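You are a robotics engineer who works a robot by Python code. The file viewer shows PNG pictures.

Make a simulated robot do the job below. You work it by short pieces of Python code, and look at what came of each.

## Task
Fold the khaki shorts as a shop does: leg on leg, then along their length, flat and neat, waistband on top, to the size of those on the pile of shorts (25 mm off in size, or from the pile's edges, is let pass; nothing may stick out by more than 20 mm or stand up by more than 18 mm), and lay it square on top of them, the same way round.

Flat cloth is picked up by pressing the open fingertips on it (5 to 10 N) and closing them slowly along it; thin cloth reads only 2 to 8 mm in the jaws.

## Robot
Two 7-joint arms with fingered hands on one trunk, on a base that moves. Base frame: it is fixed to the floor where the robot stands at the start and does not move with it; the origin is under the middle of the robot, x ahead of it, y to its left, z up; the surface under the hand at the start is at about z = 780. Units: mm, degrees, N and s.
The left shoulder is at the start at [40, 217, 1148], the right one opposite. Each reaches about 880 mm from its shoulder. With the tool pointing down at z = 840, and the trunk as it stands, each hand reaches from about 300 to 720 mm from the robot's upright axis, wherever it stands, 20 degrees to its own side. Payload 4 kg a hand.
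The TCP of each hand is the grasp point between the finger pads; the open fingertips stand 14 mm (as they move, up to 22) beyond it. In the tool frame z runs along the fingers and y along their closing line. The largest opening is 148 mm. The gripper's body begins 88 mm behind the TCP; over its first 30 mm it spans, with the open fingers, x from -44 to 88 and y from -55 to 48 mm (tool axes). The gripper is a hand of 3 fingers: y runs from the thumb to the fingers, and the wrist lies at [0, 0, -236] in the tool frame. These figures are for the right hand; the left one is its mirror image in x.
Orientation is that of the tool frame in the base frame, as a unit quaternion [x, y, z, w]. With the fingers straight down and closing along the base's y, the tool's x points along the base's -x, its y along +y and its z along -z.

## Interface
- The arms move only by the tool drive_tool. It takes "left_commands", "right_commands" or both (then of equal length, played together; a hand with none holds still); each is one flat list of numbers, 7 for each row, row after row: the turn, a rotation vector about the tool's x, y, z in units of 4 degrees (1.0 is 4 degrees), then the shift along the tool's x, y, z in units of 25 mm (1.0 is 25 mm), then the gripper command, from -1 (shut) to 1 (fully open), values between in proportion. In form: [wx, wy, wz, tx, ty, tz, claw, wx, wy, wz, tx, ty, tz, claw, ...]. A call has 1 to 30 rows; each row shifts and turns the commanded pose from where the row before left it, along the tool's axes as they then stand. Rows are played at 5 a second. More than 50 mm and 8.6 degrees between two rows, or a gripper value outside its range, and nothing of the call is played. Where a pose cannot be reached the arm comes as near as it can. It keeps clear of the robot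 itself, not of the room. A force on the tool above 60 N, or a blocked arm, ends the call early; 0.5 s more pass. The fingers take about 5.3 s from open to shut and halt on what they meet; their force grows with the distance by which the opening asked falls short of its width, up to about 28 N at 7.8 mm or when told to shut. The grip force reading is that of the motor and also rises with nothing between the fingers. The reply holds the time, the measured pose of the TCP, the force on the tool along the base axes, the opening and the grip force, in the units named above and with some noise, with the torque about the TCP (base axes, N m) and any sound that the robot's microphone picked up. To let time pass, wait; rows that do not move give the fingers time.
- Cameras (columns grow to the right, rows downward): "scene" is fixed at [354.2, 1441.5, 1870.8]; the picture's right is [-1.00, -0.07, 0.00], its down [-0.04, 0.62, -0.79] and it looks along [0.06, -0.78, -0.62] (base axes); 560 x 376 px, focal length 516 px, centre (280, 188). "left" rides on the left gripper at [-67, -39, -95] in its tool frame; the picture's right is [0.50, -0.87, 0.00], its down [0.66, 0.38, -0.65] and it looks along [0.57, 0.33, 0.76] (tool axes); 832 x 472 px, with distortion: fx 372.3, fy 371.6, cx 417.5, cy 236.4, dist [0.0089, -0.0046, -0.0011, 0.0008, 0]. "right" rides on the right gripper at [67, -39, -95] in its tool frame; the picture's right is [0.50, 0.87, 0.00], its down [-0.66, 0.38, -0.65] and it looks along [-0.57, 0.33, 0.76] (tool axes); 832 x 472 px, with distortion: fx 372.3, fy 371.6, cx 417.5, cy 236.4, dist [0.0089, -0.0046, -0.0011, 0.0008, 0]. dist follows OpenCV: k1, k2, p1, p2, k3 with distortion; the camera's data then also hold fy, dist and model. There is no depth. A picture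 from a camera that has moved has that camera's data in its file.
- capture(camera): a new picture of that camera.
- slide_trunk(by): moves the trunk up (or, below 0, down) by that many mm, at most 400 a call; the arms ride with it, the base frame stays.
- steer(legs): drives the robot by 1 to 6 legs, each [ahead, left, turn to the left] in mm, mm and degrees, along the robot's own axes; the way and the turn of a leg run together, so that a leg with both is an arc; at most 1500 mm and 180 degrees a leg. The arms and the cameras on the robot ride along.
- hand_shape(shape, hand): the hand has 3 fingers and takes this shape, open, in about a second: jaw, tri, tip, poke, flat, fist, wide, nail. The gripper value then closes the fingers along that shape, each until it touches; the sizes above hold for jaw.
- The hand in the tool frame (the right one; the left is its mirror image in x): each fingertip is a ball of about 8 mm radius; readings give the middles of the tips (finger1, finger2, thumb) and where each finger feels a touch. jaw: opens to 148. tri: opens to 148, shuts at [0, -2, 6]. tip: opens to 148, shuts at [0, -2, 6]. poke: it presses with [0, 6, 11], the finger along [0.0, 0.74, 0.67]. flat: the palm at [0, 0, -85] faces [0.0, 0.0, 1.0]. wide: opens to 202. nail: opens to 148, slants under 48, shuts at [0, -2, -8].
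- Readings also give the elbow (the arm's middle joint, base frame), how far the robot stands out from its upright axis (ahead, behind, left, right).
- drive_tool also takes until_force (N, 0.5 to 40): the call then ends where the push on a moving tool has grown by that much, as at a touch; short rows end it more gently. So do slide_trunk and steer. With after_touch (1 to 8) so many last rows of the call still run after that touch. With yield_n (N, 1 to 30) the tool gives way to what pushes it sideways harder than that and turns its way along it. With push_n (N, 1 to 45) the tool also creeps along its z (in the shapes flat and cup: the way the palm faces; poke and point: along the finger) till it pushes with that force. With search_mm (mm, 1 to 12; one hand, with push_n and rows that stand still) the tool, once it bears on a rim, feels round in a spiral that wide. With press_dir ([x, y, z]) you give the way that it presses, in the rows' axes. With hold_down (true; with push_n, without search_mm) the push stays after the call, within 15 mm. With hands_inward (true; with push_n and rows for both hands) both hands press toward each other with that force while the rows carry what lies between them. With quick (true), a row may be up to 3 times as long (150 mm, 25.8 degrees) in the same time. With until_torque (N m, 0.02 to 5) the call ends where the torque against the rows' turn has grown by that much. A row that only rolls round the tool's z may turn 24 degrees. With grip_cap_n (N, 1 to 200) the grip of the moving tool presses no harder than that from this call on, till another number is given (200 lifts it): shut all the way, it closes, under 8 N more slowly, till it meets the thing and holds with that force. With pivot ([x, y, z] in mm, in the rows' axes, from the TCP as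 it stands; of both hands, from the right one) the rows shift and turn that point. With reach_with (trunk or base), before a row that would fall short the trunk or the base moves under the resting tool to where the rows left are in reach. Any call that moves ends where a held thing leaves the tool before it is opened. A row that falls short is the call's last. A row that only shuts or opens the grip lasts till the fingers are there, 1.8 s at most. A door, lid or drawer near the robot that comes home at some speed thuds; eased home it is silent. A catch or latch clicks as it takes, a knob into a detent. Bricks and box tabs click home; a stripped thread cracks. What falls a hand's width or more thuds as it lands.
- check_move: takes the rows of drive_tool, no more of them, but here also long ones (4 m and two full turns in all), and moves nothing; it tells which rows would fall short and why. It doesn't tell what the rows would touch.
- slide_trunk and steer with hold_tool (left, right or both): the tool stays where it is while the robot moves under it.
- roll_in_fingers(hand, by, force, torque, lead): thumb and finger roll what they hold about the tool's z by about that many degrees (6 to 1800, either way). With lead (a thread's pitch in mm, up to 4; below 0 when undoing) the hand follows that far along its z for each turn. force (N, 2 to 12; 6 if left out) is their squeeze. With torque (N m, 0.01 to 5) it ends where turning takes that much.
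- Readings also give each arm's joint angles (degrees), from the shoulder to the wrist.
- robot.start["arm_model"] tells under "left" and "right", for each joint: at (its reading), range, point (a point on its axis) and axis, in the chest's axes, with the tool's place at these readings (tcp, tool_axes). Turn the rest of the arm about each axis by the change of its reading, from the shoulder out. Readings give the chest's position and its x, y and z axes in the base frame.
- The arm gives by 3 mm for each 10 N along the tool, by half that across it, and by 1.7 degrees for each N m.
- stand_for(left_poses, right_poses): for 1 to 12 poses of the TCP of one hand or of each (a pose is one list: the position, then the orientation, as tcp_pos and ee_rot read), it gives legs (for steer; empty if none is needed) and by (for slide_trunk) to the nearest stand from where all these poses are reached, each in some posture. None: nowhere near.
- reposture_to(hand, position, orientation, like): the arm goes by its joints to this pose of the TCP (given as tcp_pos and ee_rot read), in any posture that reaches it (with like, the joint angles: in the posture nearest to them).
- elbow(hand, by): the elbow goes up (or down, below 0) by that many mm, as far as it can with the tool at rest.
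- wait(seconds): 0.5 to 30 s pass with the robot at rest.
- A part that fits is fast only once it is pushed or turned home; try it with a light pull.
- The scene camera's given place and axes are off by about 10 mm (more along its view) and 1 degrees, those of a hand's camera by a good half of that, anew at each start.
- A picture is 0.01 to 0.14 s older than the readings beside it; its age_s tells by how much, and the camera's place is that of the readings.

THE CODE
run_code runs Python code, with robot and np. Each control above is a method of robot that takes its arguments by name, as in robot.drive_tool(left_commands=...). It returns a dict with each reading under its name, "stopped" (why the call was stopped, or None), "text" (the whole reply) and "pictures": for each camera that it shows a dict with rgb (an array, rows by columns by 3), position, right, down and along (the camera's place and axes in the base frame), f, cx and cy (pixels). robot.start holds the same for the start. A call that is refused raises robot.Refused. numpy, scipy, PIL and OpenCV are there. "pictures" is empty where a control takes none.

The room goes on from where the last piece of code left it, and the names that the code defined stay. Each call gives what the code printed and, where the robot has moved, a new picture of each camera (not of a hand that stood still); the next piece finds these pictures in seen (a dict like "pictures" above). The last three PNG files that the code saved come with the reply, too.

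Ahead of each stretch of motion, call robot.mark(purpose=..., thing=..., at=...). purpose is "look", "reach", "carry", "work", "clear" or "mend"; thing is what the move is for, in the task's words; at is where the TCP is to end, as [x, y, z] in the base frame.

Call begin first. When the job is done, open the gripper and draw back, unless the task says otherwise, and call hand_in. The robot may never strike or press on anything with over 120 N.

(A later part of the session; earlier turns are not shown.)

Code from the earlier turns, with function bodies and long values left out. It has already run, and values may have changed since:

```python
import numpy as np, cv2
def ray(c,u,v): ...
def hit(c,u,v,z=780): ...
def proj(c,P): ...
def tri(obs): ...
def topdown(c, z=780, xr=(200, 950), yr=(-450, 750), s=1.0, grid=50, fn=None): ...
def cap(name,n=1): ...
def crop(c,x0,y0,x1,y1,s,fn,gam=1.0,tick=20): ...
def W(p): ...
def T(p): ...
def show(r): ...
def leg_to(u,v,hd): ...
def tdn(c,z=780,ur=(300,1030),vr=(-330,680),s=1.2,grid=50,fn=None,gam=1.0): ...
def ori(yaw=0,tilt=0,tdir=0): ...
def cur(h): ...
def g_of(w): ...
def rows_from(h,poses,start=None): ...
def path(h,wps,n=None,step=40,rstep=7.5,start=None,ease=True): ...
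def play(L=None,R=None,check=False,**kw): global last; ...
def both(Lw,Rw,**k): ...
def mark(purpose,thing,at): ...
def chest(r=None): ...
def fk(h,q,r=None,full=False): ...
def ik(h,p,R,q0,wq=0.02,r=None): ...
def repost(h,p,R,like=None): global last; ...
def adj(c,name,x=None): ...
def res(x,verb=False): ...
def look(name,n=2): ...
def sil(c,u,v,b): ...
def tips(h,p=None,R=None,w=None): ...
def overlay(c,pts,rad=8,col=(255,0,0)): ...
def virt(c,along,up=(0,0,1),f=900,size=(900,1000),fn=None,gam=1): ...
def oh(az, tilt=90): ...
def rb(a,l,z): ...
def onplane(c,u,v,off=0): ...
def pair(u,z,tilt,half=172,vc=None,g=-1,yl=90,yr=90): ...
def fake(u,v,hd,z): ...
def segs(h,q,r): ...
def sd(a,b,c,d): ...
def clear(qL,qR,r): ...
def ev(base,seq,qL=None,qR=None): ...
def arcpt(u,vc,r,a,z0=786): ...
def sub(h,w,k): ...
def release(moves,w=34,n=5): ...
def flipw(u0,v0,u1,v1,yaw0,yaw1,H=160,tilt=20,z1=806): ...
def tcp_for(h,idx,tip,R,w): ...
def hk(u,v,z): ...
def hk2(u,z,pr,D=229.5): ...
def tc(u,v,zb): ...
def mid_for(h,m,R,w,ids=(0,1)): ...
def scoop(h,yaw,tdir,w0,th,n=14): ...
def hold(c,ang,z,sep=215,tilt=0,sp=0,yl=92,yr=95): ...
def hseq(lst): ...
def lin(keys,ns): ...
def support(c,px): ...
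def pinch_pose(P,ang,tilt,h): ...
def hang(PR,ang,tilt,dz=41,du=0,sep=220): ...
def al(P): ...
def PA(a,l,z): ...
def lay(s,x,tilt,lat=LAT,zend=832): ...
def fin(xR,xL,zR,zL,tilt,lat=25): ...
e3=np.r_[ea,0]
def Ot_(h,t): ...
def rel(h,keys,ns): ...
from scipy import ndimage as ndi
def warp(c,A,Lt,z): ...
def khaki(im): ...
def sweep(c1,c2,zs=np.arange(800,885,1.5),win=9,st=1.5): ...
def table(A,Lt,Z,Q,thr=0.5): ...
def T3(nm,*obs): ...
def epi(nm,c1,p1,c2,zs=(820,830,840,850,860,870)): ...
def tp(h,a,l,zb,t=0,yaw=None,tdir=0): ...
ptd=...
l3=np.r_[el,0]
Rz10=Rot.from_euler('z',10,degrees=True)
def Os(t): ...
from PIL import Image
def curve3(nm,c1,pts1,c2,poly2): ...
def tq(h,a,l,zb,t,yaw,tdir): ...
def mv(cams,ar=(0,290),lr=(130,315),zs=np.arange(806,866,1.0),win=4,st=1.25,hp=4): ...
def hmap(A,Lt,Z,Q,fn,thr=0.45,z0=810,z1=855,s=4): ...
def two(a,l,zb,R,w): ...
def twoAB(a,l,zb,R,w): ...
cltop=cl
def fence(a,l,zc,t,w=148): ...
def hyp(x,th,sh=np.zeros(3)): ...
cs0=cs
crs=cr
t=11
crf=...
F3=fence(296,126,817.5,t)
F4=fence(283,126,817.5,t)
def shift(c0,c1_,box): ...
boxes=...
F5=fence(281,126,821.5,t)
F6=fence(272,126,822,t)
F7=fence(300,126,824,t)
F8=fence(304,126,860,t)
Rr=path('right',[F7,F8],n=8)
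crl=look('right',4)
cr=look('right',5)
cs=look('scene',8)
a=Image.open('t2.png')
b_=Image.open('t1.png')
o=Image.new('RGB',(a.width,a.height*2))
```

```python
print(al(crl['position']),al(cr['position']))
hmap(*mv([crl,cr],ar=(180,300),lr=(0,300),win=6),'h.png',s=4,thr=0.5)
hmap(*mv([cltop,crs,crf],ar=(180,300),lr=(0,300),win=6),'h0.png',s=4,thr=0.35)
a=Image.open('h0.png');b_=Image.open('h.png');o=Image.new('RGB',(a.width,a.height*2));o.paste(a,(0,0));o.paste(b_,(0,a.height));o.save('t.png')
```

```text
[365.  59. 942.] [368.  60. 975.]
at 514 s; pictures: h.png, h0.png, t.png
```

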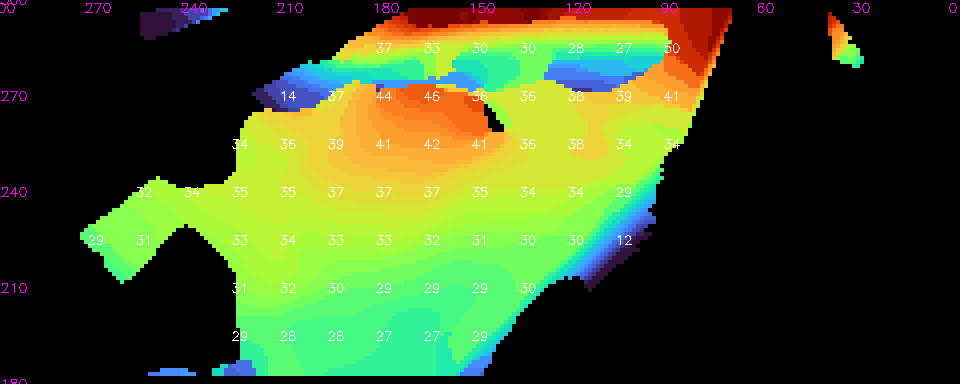

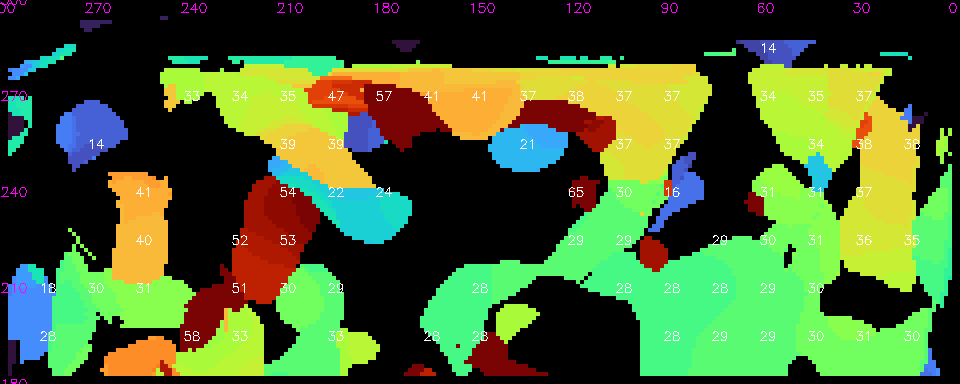

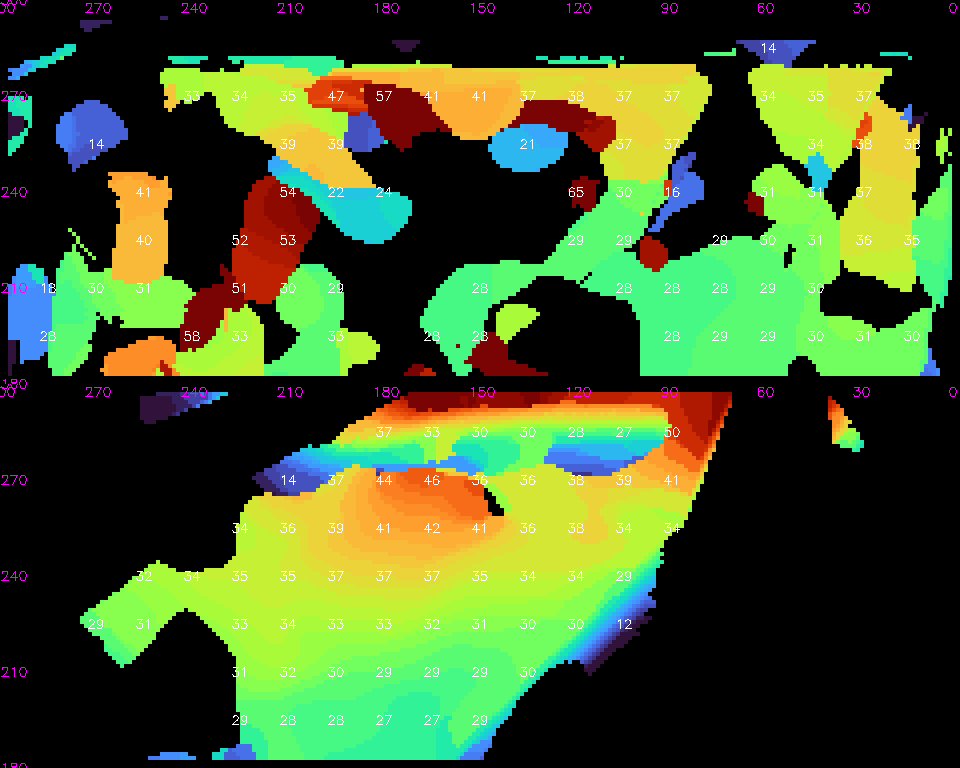

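```python
def tuck(lc,aend=271):
    A=fence(302,lc,836,t); B=fence(299,lc,818,t); C=fence(286,lc,818,t); D=fence(280,lc,821.5,t); E=fence(aend,lc,822,t)
    app=path('right',[A,B],n=7); push=path('right',[C,D,E],n=10,start=B[:2]); back=path('right',[fence(300,lc,824,t)],n=4,start=E[:2])
    return app,push,back,E
app,push,back,E=tuck(178)
r=play(R=app+push+back,check=True)
if 'every row' in r['text']:
    mark('work','khaki shorts: tuck the fold in to the pile\'s edge',E[0])
    play(R=app); play(R=push,until_force=5); print([al(x) for x in tips('right')])
    cs=look('scene',4); crop(cs,140,150,275,255,8,'c1.png',gam=0.6,tick=10)
    play(R=path('right',[fence(301,178,824,t)],n=4))
    cr=look('right',5); cs=look('scene',8)
    crop(cs,140,150,275,255,8,'c.png',gam=0.6,tick=10)
    ptd(cr,820,'t1.png',gam=0.65,ar=(120,320))
    for k,v in boxes.items(): print(k,shift(cs0,cs,v))
```

```text
every row is in reach
right fingertips at the last pose, as now bent (base frame): [[830.0, 205.0, 825.0], [770.0, 334.0, 824.0], [909.0, 321.0, 848.0]]
left uvz [507.7 522.  928.1] z [ 0.25  0.25 -0.93] y [-0.69 -0.63 -0.36] F [0.3 0.1 0.4] w 99.6 g 0.0 q [95.0, 2.0, -106.0, 48.7, -113.3, 78.3, 21.8]
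right uvz [880.2  60.1 832.2] z [ 0.19  0.03 -0.98] y [-0.97 -0.17 -0.19] F [-0.4 -0.2  0.5] w 147.2 g 0.0 q [78.2, 44.8, -83.2, 33.9, -123.5, 85.7, 3.0]
t 516.5 stopped None base [ 47.3 -20.5] 62.8 chest z 1161.5
left uvz [507.8 522.1 928. ] z [ 0.25  0.25 -0.93] y [-0.69 -0.63 -0.36] F [ 0.1 -0.   0.3] w 99.6 g 0.0 q [94.9, 2.0, -106.0, 48.6, -113.3, 78.3, 21.8]
right uvz [851.7  56.  835.7] z [ 0.19  0.04 -0.98] y [-0.97 -0.17 -0.19] F [1.5 0.1 0.9] w 147.4 g 0.0 q [77.3, 52.6, -83.8, 52.9, -126.1, 86.9, 14.1]
t 519.2 stopped None base [ 47.3 -20.5] 62.8 chest z 1161.5
[array([271., 108., 822.]), array([271., 249., 822.]), array([390., 178., 846.])]
left uvz [507.8 522.1 927.9] z [ 0.25  0.25 -0.93] y [-0.69 -0.63 -0.36] F [-0.  -0.4  0.1] w 99.6 g 0.1 q [95.0, 2.0, -106.0, 48.7, -113.3, 78.3, 21.9]
right uvz [883.1  61.9 837.3] z [ 0.19  0.03 -0.98] y [-0.97 -0.17 -0.19] F [-1.3 -0.4 -0.6] w 148.0 g 0.1 q [79.0, 43.8, -83.6, 31.7, -123.3, 86.1, 1.5]
t 520.6 stopped None base [ 47.3 -20.5] 62.8 chest z 1161.5
right waist (-0.2, -0.6, 0.98)
lobe (-0.5, -0.4, 0.98)
hem (-0.4, -0.3, 0.94)
fold left (-5.2, -1.8, 0.83)
pile (0.0, 0.0, 1.0)
at 521 s; pictures: scene, right, c1.png, c.png, t1.png
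```

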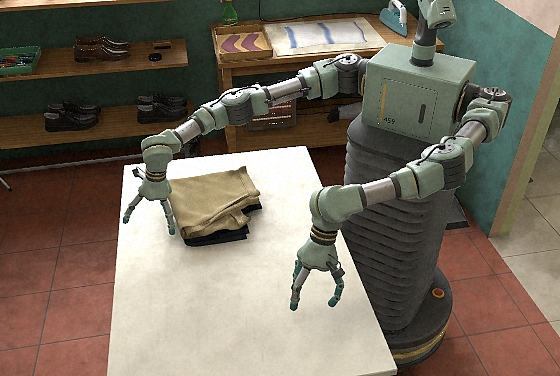

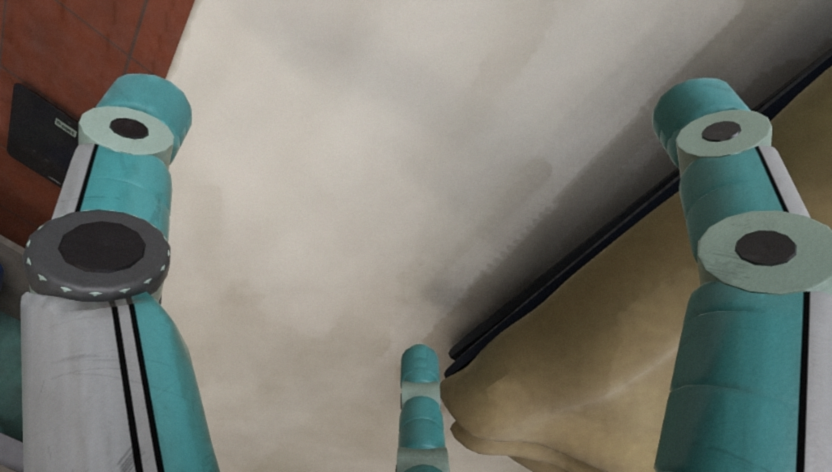

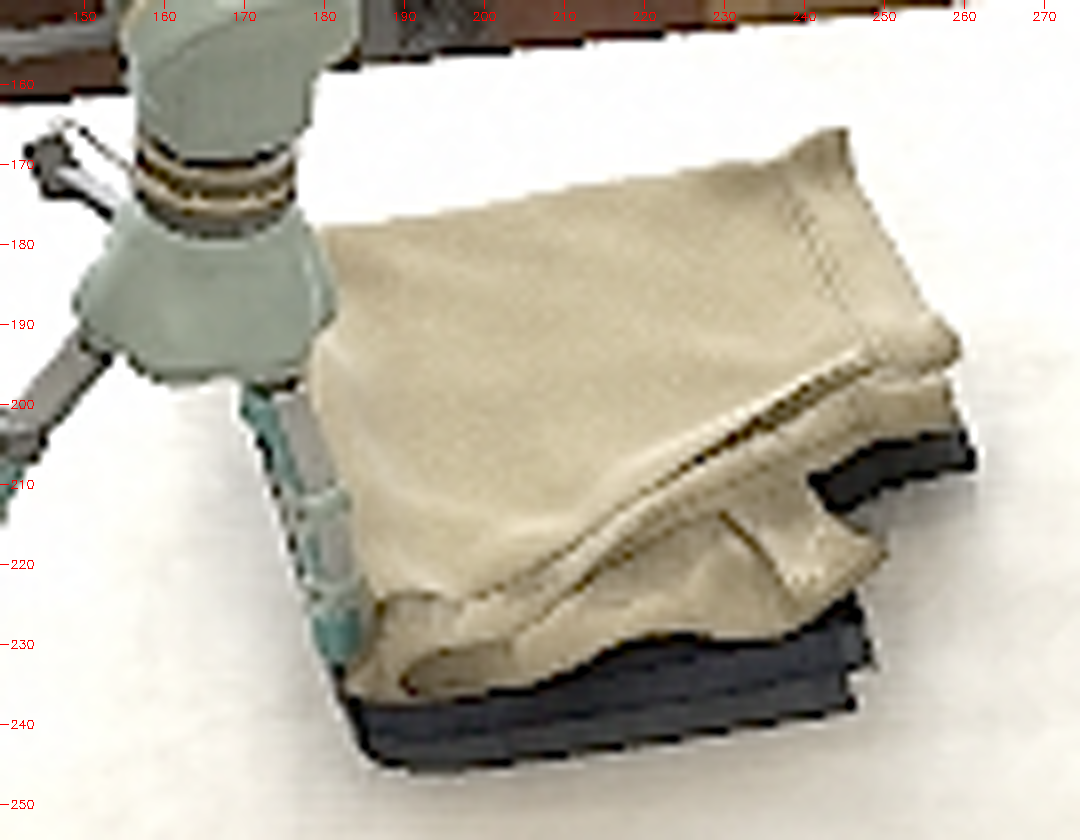

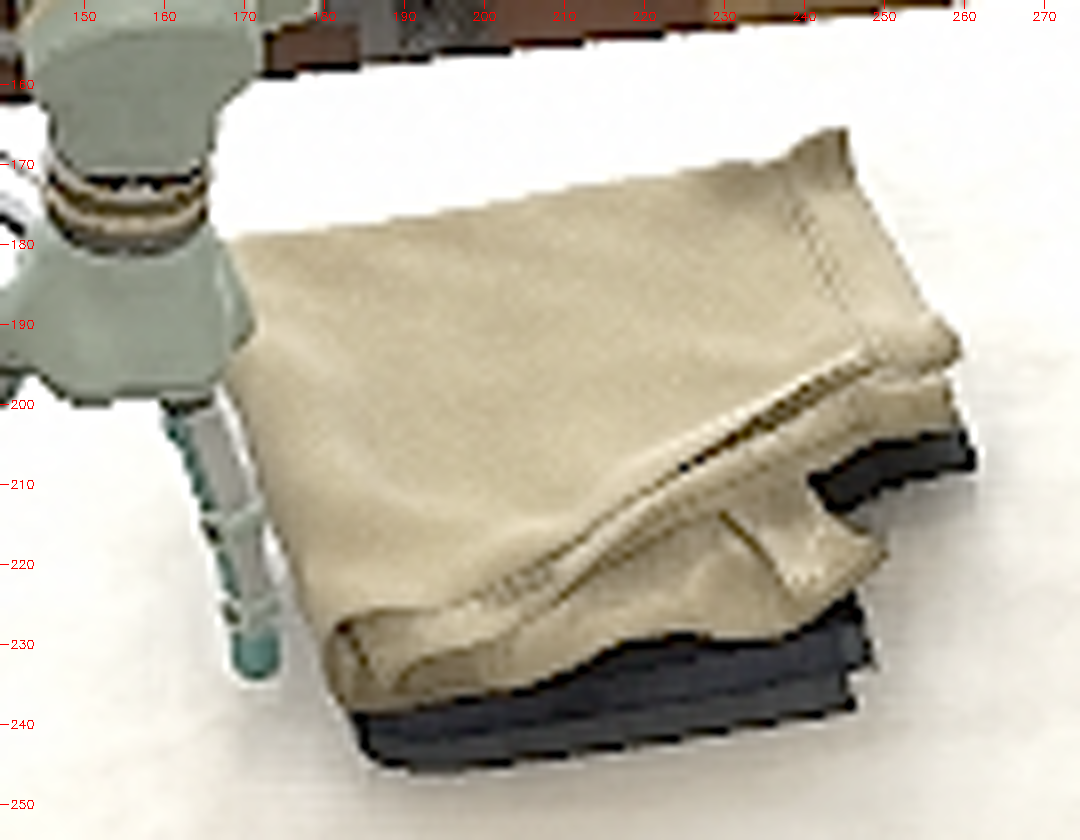

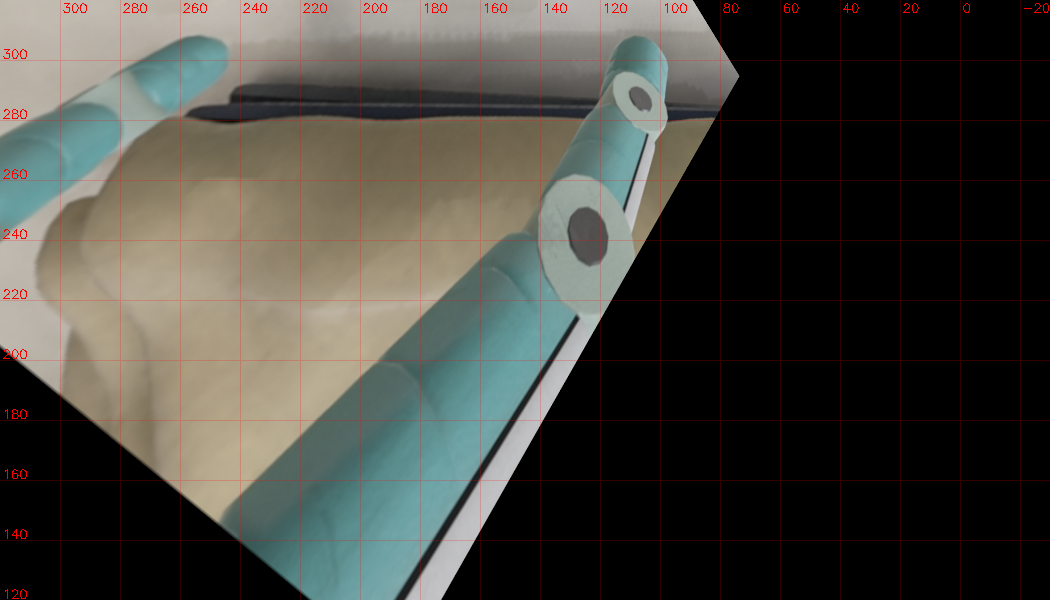

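```python
cra=cr
lc=90
B=fence(301,lc,818,t); C=fence(286,lc,818,t); D=fence(280,lc,821.5,t); E=fence(270,lc,822,t)
app=path('right',[fence(304,130,822,t),B],n=6); push=path('right',[C,D,E],n=10,start=B[:2]); back=path('right',[fence(302,lc,824,t)],n=4,start=E[:2])
r=play(R=app+push+back,check=True)
if 'every row' in r['text']:
    mark('work','khaki shorts: tuck the fold in to the pile\'s edge',E[0])
    play(R=app); crb=look('right',4); play(R=push,until_force=5); print([al(x) for x in tips('right')])
    play(R=path('right',[fence(302,lc,824,t)],n=4))
    cr=look('right',5); cs=look('scene',8)
    crop(cs,140,150,275,255,8,'c.png',gam=0.6,tick=10)
    ptd(crb,820,'t2.png',gam=0.65,ar=(190,320)); ptd(cr,820,'t1.png',gam=0.65,ar=(190,320))
    a=Image.open('t2.png');b_=Image.open('t1.png');o=Image.new('RGB',(a.width,a.height*2));o.paste(a,(0,0));o.paste(b_,(0,a.height));o.save('t.png')
    crop(cs,140,150,275,255,8,'c.png',gam=0.6,tick=10)
    hmap(*mv([cra,crb],ar=(180,300),lr=(0,300),win=5),'h.png',s=4,thr=0.45)
    for k,v in boxes.items(): print(k,shift(cs0,cs,v))
```

```text
every row is in reach
right fingertips at the last pose, as now bent (base frame): [[869.0, 127.0, 824.0], [809.0, 256.0, 824.0], [949.0, 243.0, 848.0]]
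left uvz [507.7 522.  927.9] z [ 0.25  0.25 -0.93] y [-0.69 -0.63 -0.36] F [-0.1 -0.5  0.3] w 99.6 g 0.1 q [94.9, 2.0, -105.9, 48.6, -113.3, 78.3, 21.7]
right uvz [897.2 -26.2 831.9] z [ 0.19  0.04 -0.98] y [-0.97 -0.17 -0.19] F [-0.1  0.5 -0.3] w 148.0 g 0.1 q [76.2, 54.2, -82.0, 37.1, -120.4, 83.9, -2.9]
t 522.2 stopped None base [ 47.3 -20.5] 62.8 chest z 1161.5
left uvz [507.9 521.6 927.9] z [ 0.25  0.25 -0.93] y [-0.69 -0.63 -0.36] F [-0.3 -0.4  0.8] w 99.6 g 0.0 q [94.9, 2.0, -106.0, 48.5, -113.3, 78.3, 21.7]
right uvz [867.7 -31.  835.1] z [ 0.19  0.03 -0.98] y [-0.97 -0.17 -0.19] F [ 1.1 -0.4  0.1] w 148.0 g 0.1 q [75.3, 61.4, -82.8, 54.5, -123.2, 85.2, 7.4]
t 525.5 stopped None base [ 47.3 -20.5] 62.8 chest z 1161.5
[array([270.,  18., 822.]), array([269., 161., 821.]), array([391.,  89., 846.])]
left uvz [508.  521.8 927.9] z [ 0.25  0.25 -0.93] y [-0.69 -0.63 -0.36] F [-0.1 -1.   0.1] w 99.6 g 0.1 q [94.9, 2.0, -106.0, 48.6, -113.3, 78.3, 21.8]
right uvz [899.3 -24.2 837.5] z [ 0.19  0.04 -0.98] y [-0.97 -0.17 -0.19] F [-0.4 -0.4 -0.2] w 148.0 g 0.0 q [77.2, 53.1, -82.3, 34.9, -120.4, 85.0, -4.7]
t 527.2 stopped None base [ 47.3 -20.5] 62.8 chest z 1161.5
right waist (0.0, 0.0, 0.98)
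lobe (-0.3, 0.1, 0.96)
hem (-0.4, -0.3, 0.94)
fold left (-3.9, -1.3, 0.9)
pile (0.0, 0.0, 1.0)
at 527 s; pictures: scene, right, t.png, c.png, h.png
```

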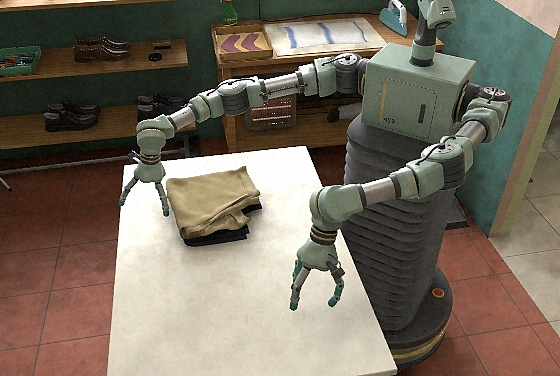

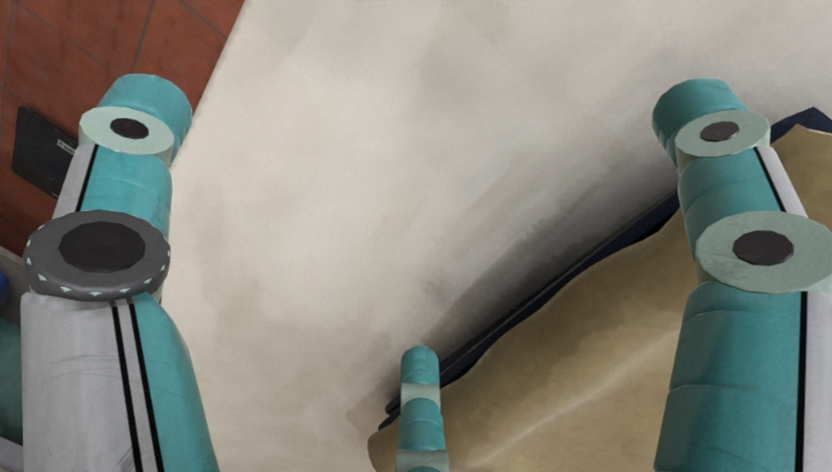

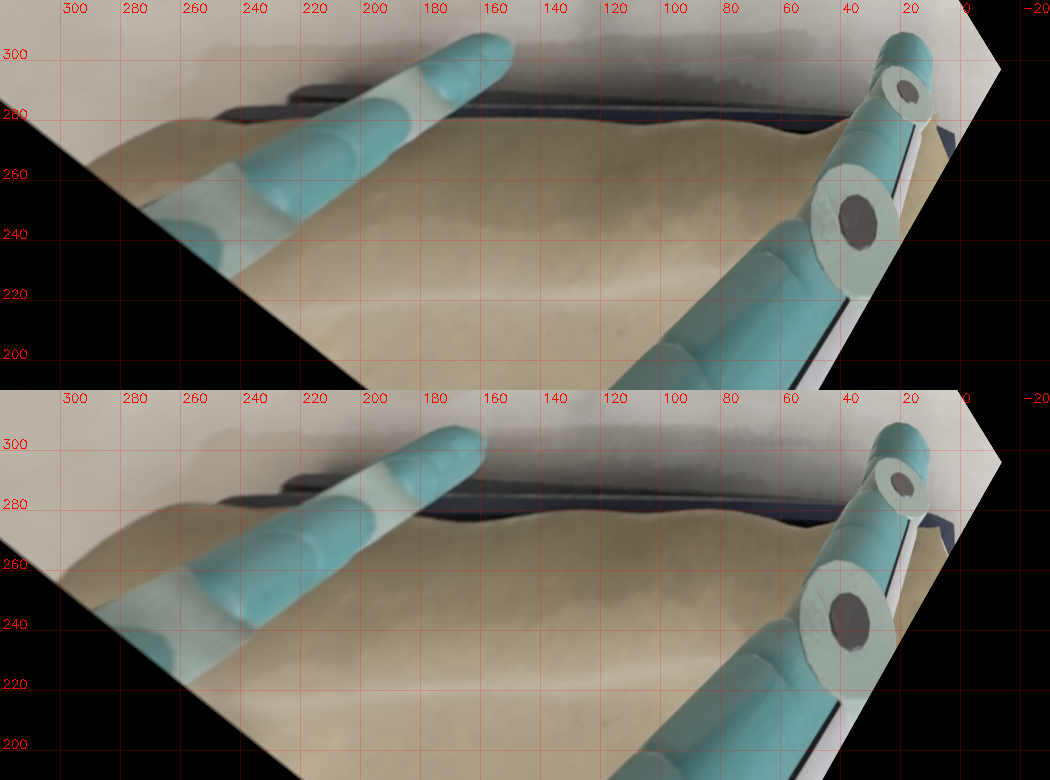

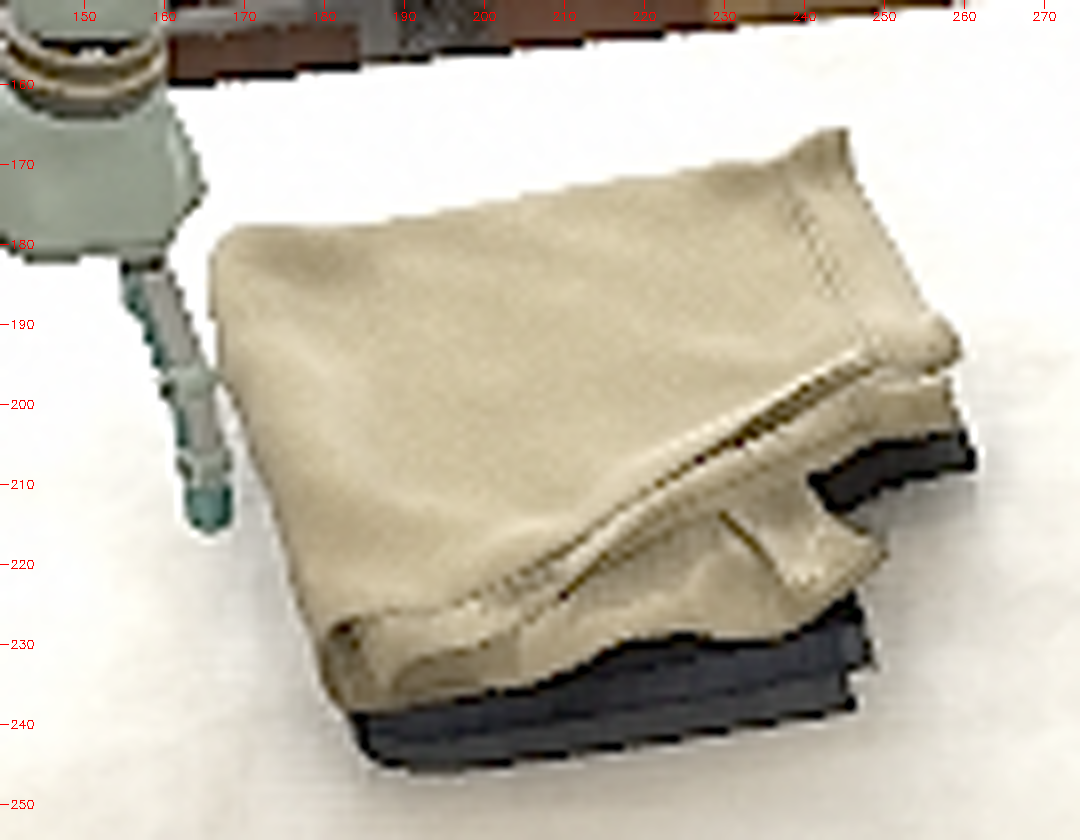

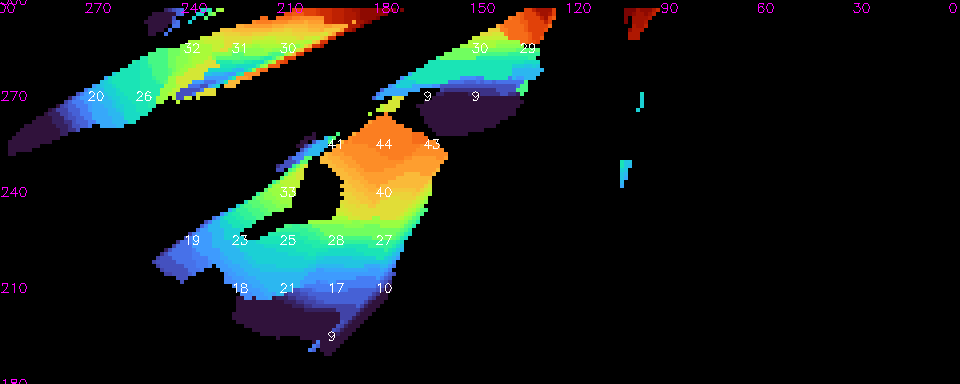

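```python
V1=(PA(300,75,935),Rz10*ori(85,9,20),1.0); V2=(PA(255,-20,935),Rz10*ori(70,9,60),1.0)
p,R=cur('right')
R1=path('right',[(p+np.array([0,0,45]),R,1.0),V1],n=7); R2_=path('right',[V2],n=6,start=V1[:2])
r=play(R=R1+R2_,check=True)
if 'every row' in r['text']:
    mark('clear','khaki shorts',V2[0])
    play(R=R1); v1=look('right',6)
    play(R=R2_); v2=look('right',6); cs=look('scene',8)
    print(al(v1['position']),al(v2['position']))
    ptd(v1,830,'t1.png',gam=0.7); ptd(v2,830,'t2.png',gam=0.7)
    hmap(*mv([v1,v2],ar=(-15,295),lr=(-10,315),win=5),'h.png',s=4,thr=0.5)
```

```text
every row is in reach
right fingertips at the last pose, as now bent (base frame): [[808.0, 0.0, 918.0], [795.0, 140.0, 939.0], [924.0, 80.0, 932.0]]
left uvz [507.9 521.6 927.9] z [ 0.25  0.25 -0.93] y [-0.69 -0.63 -0.36] F [ 0.1 -0.3  0.7] w 99.6 g 0.1 q [94.9, 2.0, -105.9, 48.5, -113.3, 78.3, 21.7]
right uvz [859.8 -46.9 935.2] z [ 0.13  0.07 -0.99] y [-0.99 -0.08 -0.14] F [-0.3 -0.5 -0.4] w 148.0 g 0.1 q [88.9, 65.8, -85.6, 57.6, -125.2, 100.8, 3.4]
t 529.9 stopped None base [ 47.3 -20.5] 62.8 chest z 1161.5
left uvz [507.7 521.5 928. ] z [ 0.25  0.25 -0.93] y [-0.69 -0.63 -0.36] F [ 0.4 -0.6  0.1] w 99.6 g 0.0 q [94.8, 1.9, -105.9, 48.2, -113.2, 78.3, 21.5]
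right uvz [ 833.6 -148.2  935.6] z [ 0.06  0.15 -0.99] y [-0.98  0.18 -0.03] F [-0.7 -0.4  0.2] w 148.0 g 0.0 q [86.3, 79.0, -82.7, 61.6, -119.0, 103.3, 7.8]
t 531.5 stopped None base [ 47.3 -20.5] 62.8 chest z 1161.5
[ 323.    0. 1030.] [ 267. -110. 1019.]
at 531 s; pictures: scene, right, t1.png, t2.png, h.png
```

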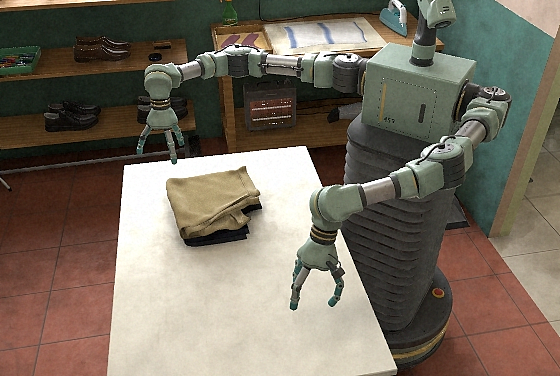

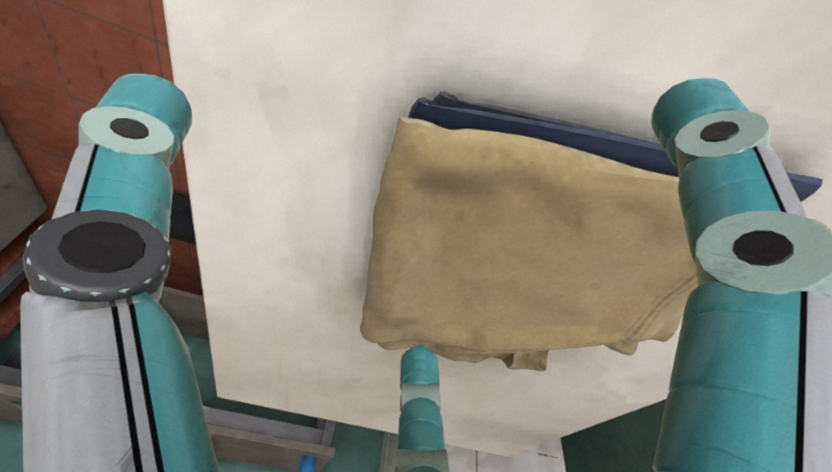

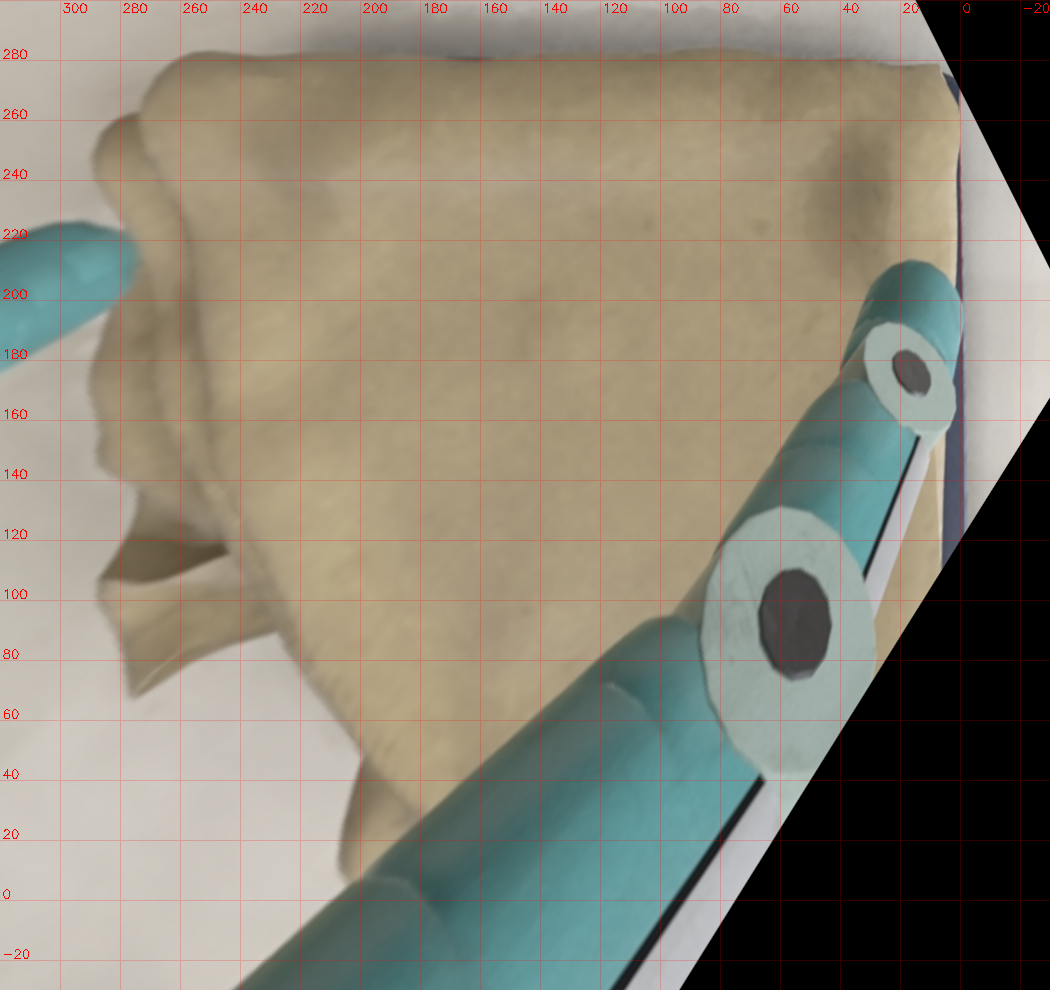

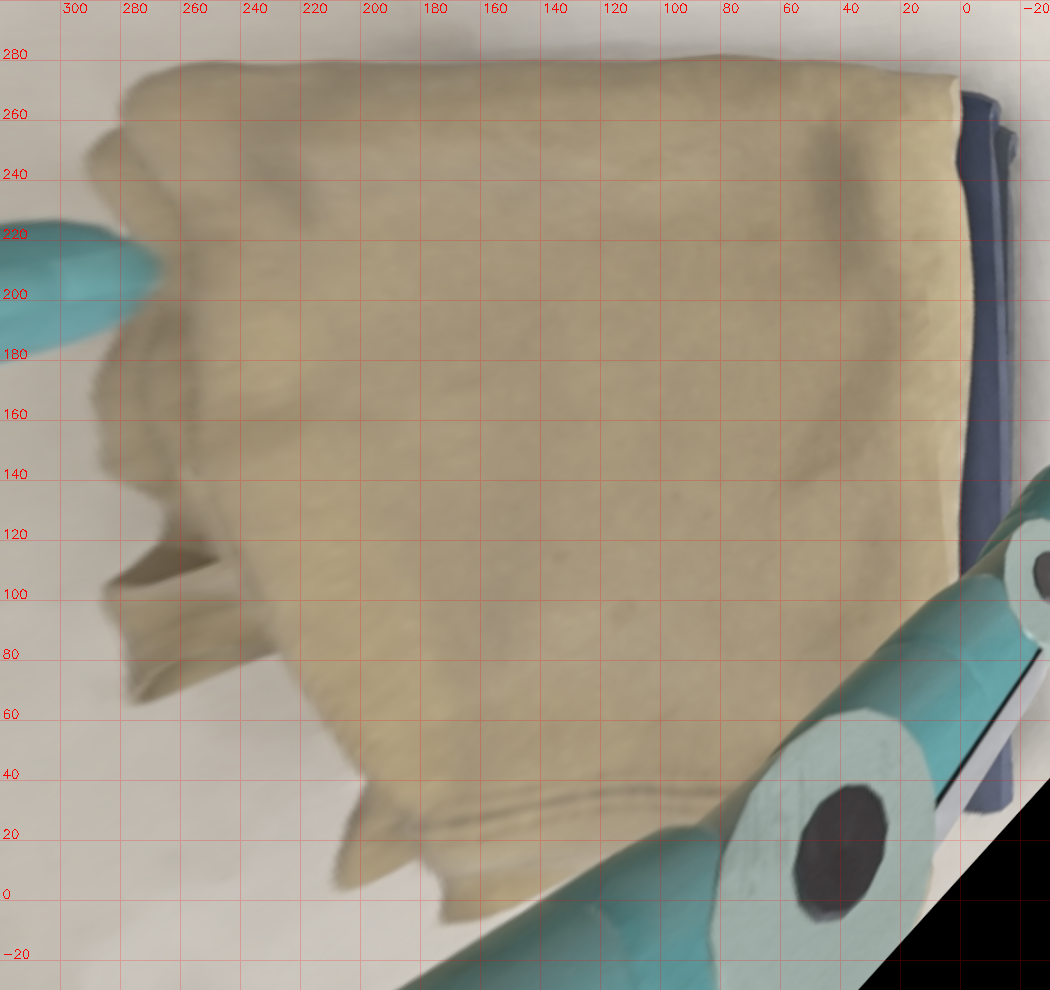

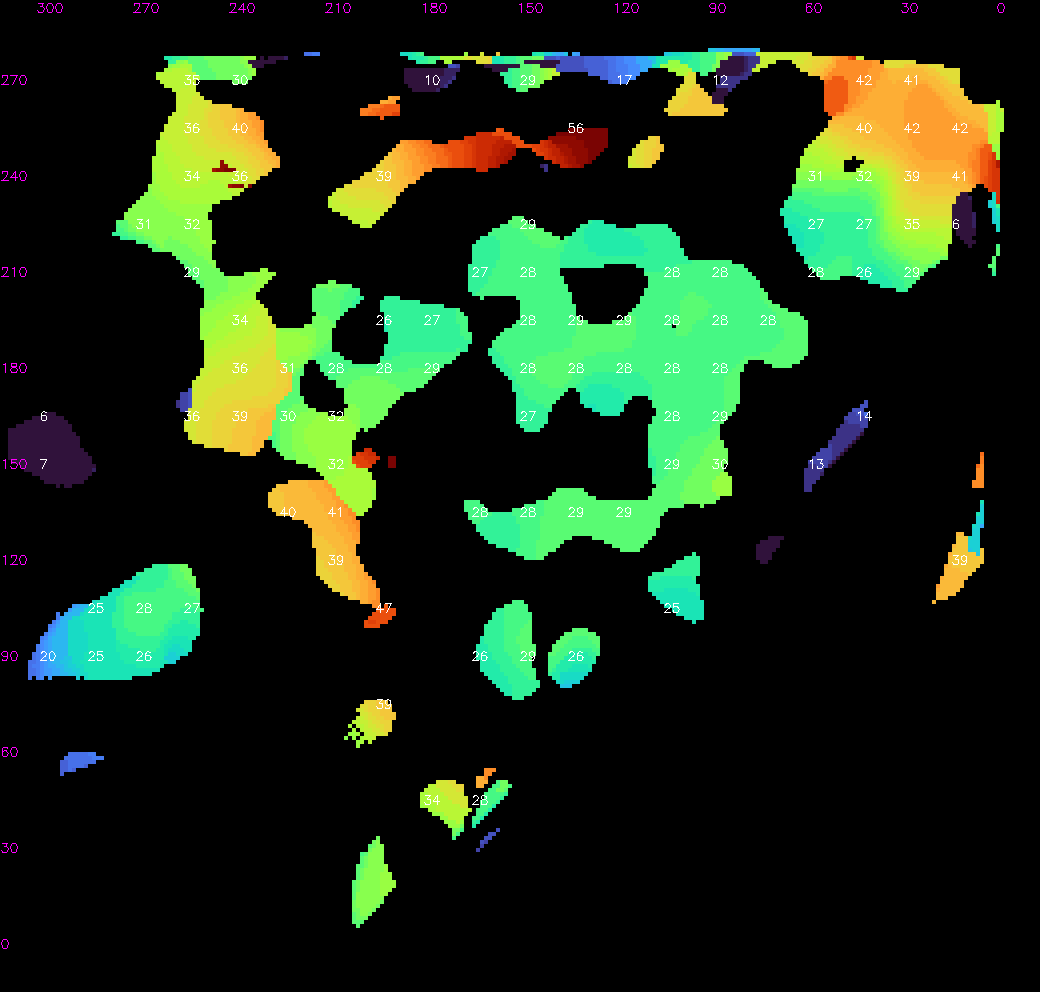

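```python
def ncc_pt(cams,a,l,rad=(9,16),zs=np.arange(820,860,0.5),hp=2.0,st=0.6,slopes=(-0.4,-0.2,0,0.2,0.4)):
    A,Lt=np.meshgrid(np.arange(-rad[0]-5,rad[0]+5,st),np.arange(-rad[1]-5,rad[1]+5,st),indexing='ij'); k=int(5/st); best=[]
    G=[np.log(np.asarray(c['rgb'],np.float32).sum(-1)+10) for c in cams]
    for z in zs:
        bs=-1
        for s in slopes:
            P=PA(a,l,z)+A[...,None]*e3+Lt[...,None]*l3+(s*A)[...,None]*np.array([0,0,1.]); f=[]
            for c,g in zip(cams,G):
                q=proj(c,P).astype(np.float32); im=cv2.remap(g,q[...,0],q[...,1],cv2.INTER_CUBIC)
                x=(ndi.gaussian_filter(im,0.7/st)-ndi.gaussian_filter(im,hp/st))[k:-k,k:-k]; x=x-x.mean(1,keepdims=True); f.append(x/np.linalg.norm(x))
            v=np.mean([(f[i]*f[j]).sum() for i in range(len(f)) for j in range(i)]); bs=max(bs,v)
        best.append(bs)
    i=int(np.argmax(best)); return zs[i],best[i]
for a in (268,258,248,235,190):
    print(a,' '.join('%d:%.0f(%.2f)'%(l,*ncc_pt([v1,v2],a,l)) for l in (230,200,170,140,110,80,50,25)))
```

```text
268 230:837(0.70) 200:836(0.35) 170:842(0.40) 140:842(0.31) 110:842(0.45) 80:839(0.37) 50:840(0.38) 25:841(0.41)
258 230:840(0.43) 200:843(0.42) 170:844(0.40) 140:845(0.45) 110:838(0.33) 80:838(0.49) 50:840(0.47) 25:842(0.50)
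248 230:837(0.43) 200:842(0.49) 170:841(0.40) 140:839(0.21) 110:838(0.34) 80:834(0.59) 50:836(0.39) 25:843(0.51)
235 230:834(0.53) 200:836(0.49) 170:830(0.51) 140:830(0.59) 110:830(0.39) 80:830(0.55) 50:828(0.50) 25:839(0.64)
190 230:834(0.71) 200:826(0.52) 170:827(0.67) 140:828(0.70) 110:828(0.62) 80:828(0.66) 50:826(0.33) 25:856(0.16)
at 531 s; pictures: none, as the robot has not moved
```

```python
cs2=cs
w=58; t=15
def twoR(a,l,zb,t=15,w=58): return fence(a,l,zb+8,t,w)
A=twoR(100,105,880); B=twoR(85,122,846); C=twoR(85,122,821)
Rr=path('right',[A,B],n=12); Rr=[(p,R,max(g_of(w),1-(i+1)*0.11)) for i,(p,R,g) in enumerate(Rr)]
r=play(R=Rr+path('right',[C,twoR(70,122,822)],n=4,start=B[:2]),check=True)
print(min(min(x[2] for x in tips('right',p,R,(g+1)*74)) for p,R,g in Rr[:-2]))
boxes['mid waist']=(240,174,256,186)
if 'every row' in r['text']:
    mark('work','khaki shorts: draw the slack out of the fold',C[0])
    play(R=Rr); play(R=path('right',[C],n=6,ease=False),until_force=3); print([al(x) for x in tips('right')])
    ca=look('right',4)
    p,R=cur('right'); d=-10*e3; g=g_of(w)
    mark('work','khaki shorts: draw the slack out of the fold',p+d)
    play(R=[(p,R,g)]*2+path('right',[(p+d,R,g)],n=4,ease=False),push_n=2.5,press_dir=R.inv().apply([0,0,-1]).tolist()); print([al(x) for x in tips('right')])
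    cr=look('right',4); cs=look('scene',8)
    ptd(ca,824,'t2.png',gam=0.65,ar=(-30,110)); ptd(cr,824,'t1.png',gam=0.65,ar=(-30,110))
    a=Image.open('t2.png');b_=Image.open('t1.png');o=Image.new('RGB',(a.width,a.height*2));o.paste(a,(0,0));o.paste(b_,(0,a.height));o.save('t.png')
    crop(cs,140,150,275,255,8,'c.png',gam=0.6,tick=10)
    for k,v in boxes.items(): print(k,shift(cs2,cs,v))
```

```text
every row is in reach
right fingertips at the last pose, as now bent (base frame): [[627.0, 49.0, 823.0], [567.0, 178.0, 823.0], [704.0, 164.0, 855.0]]
880.3333969018802
left uvz [507.7 521.6 927.9] z [ 0.25  0.25 -0.93] y [-0.69 -0.63 -0.36] F [ 0.3 -0.6  0.3] w 99.6 g 0.0 q [94.8, 1.8, -105.9, 48.1, -113.2, 78.3, 21.5]
right uvz [658.  -35.6 863.3] z [ 0.25  0.04 -0.97] y [-0.95 -0.17 -0.26] F [-0.2 -0.  -0.1] w 57.5 g 0.0 q [73.0, 82.3, -85.0, 120.8, -141.1, 93.2, 51.8]
t 535.1 stopped None base [ 47.3 -20.5] 62.8 chest z 1161.5
left uvz [507.8 521.5 927.8] z [ 0.25  0.25 -0.93] y [-0.69 -0.63 -0.36] F [ 0.5 -0.9  0.2] w 99.6 g 0.1 q [94.8, 1.8, -105.9, 48.1, -113.2, 78.3, 21.5]
right uvz [657.3 -35.  840.3] z [ 0.25  0.04 -0.97] y [-0.95 -0.17 -0.26] F [ 0.  -0.2  0.6] w 57.5 g 0.1 q [74.5, 81.4, -91.1, 119.8, -141.7, 88.4, 55.4]
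t 536.7 stopped None base [ 47.3 -20.5] 62.8 chest z 1161.3
[array([ 85.,  91., 830.]), array([ 85., 155., 830.]), array([138., 122., 844.])]
left uvz [507.7 521.6 927.9] z [ 0.25  0.25 -0.93] y [-0.69 -0.63 -0.36] F [ 0.3 -0.7  0. ] w 99.6 g 0.1 q [94.8, 1.8, -105.9, 48.1, -113.2, 78.3, 21.5]
right uvz [647.9 -36.5 838.1] z [ 0.25  0.04 -0.97] y [-0.95 -0.17 -0.26] F [1.7 0.5 2.4] w 56.7 g 0.0 q [73.8, 81.8, -91.2, 121.7, -142.7, 88.5, 57.1]
t 538.4 stopped None base [ 47.3 -20.4] 62.8 chest z 1161.3
[array([ 76.,  91., 828.]), array([ 75., 155., 828.]), array([129., 122., 842.])]
right waist (11.2, 12.0, 0.52)
lobe (-2.2, 0.8, 0.93)
hem (0.0, 0.0, 0.89)
fold left (-0.9, -1.5, 0.94)
pile (0.0, 0.0, 1.0)
mid waist (-0.7, -3.3, 0.79)
at 538 s; pictures: scene, right, t1.png, t.png, c.png
```

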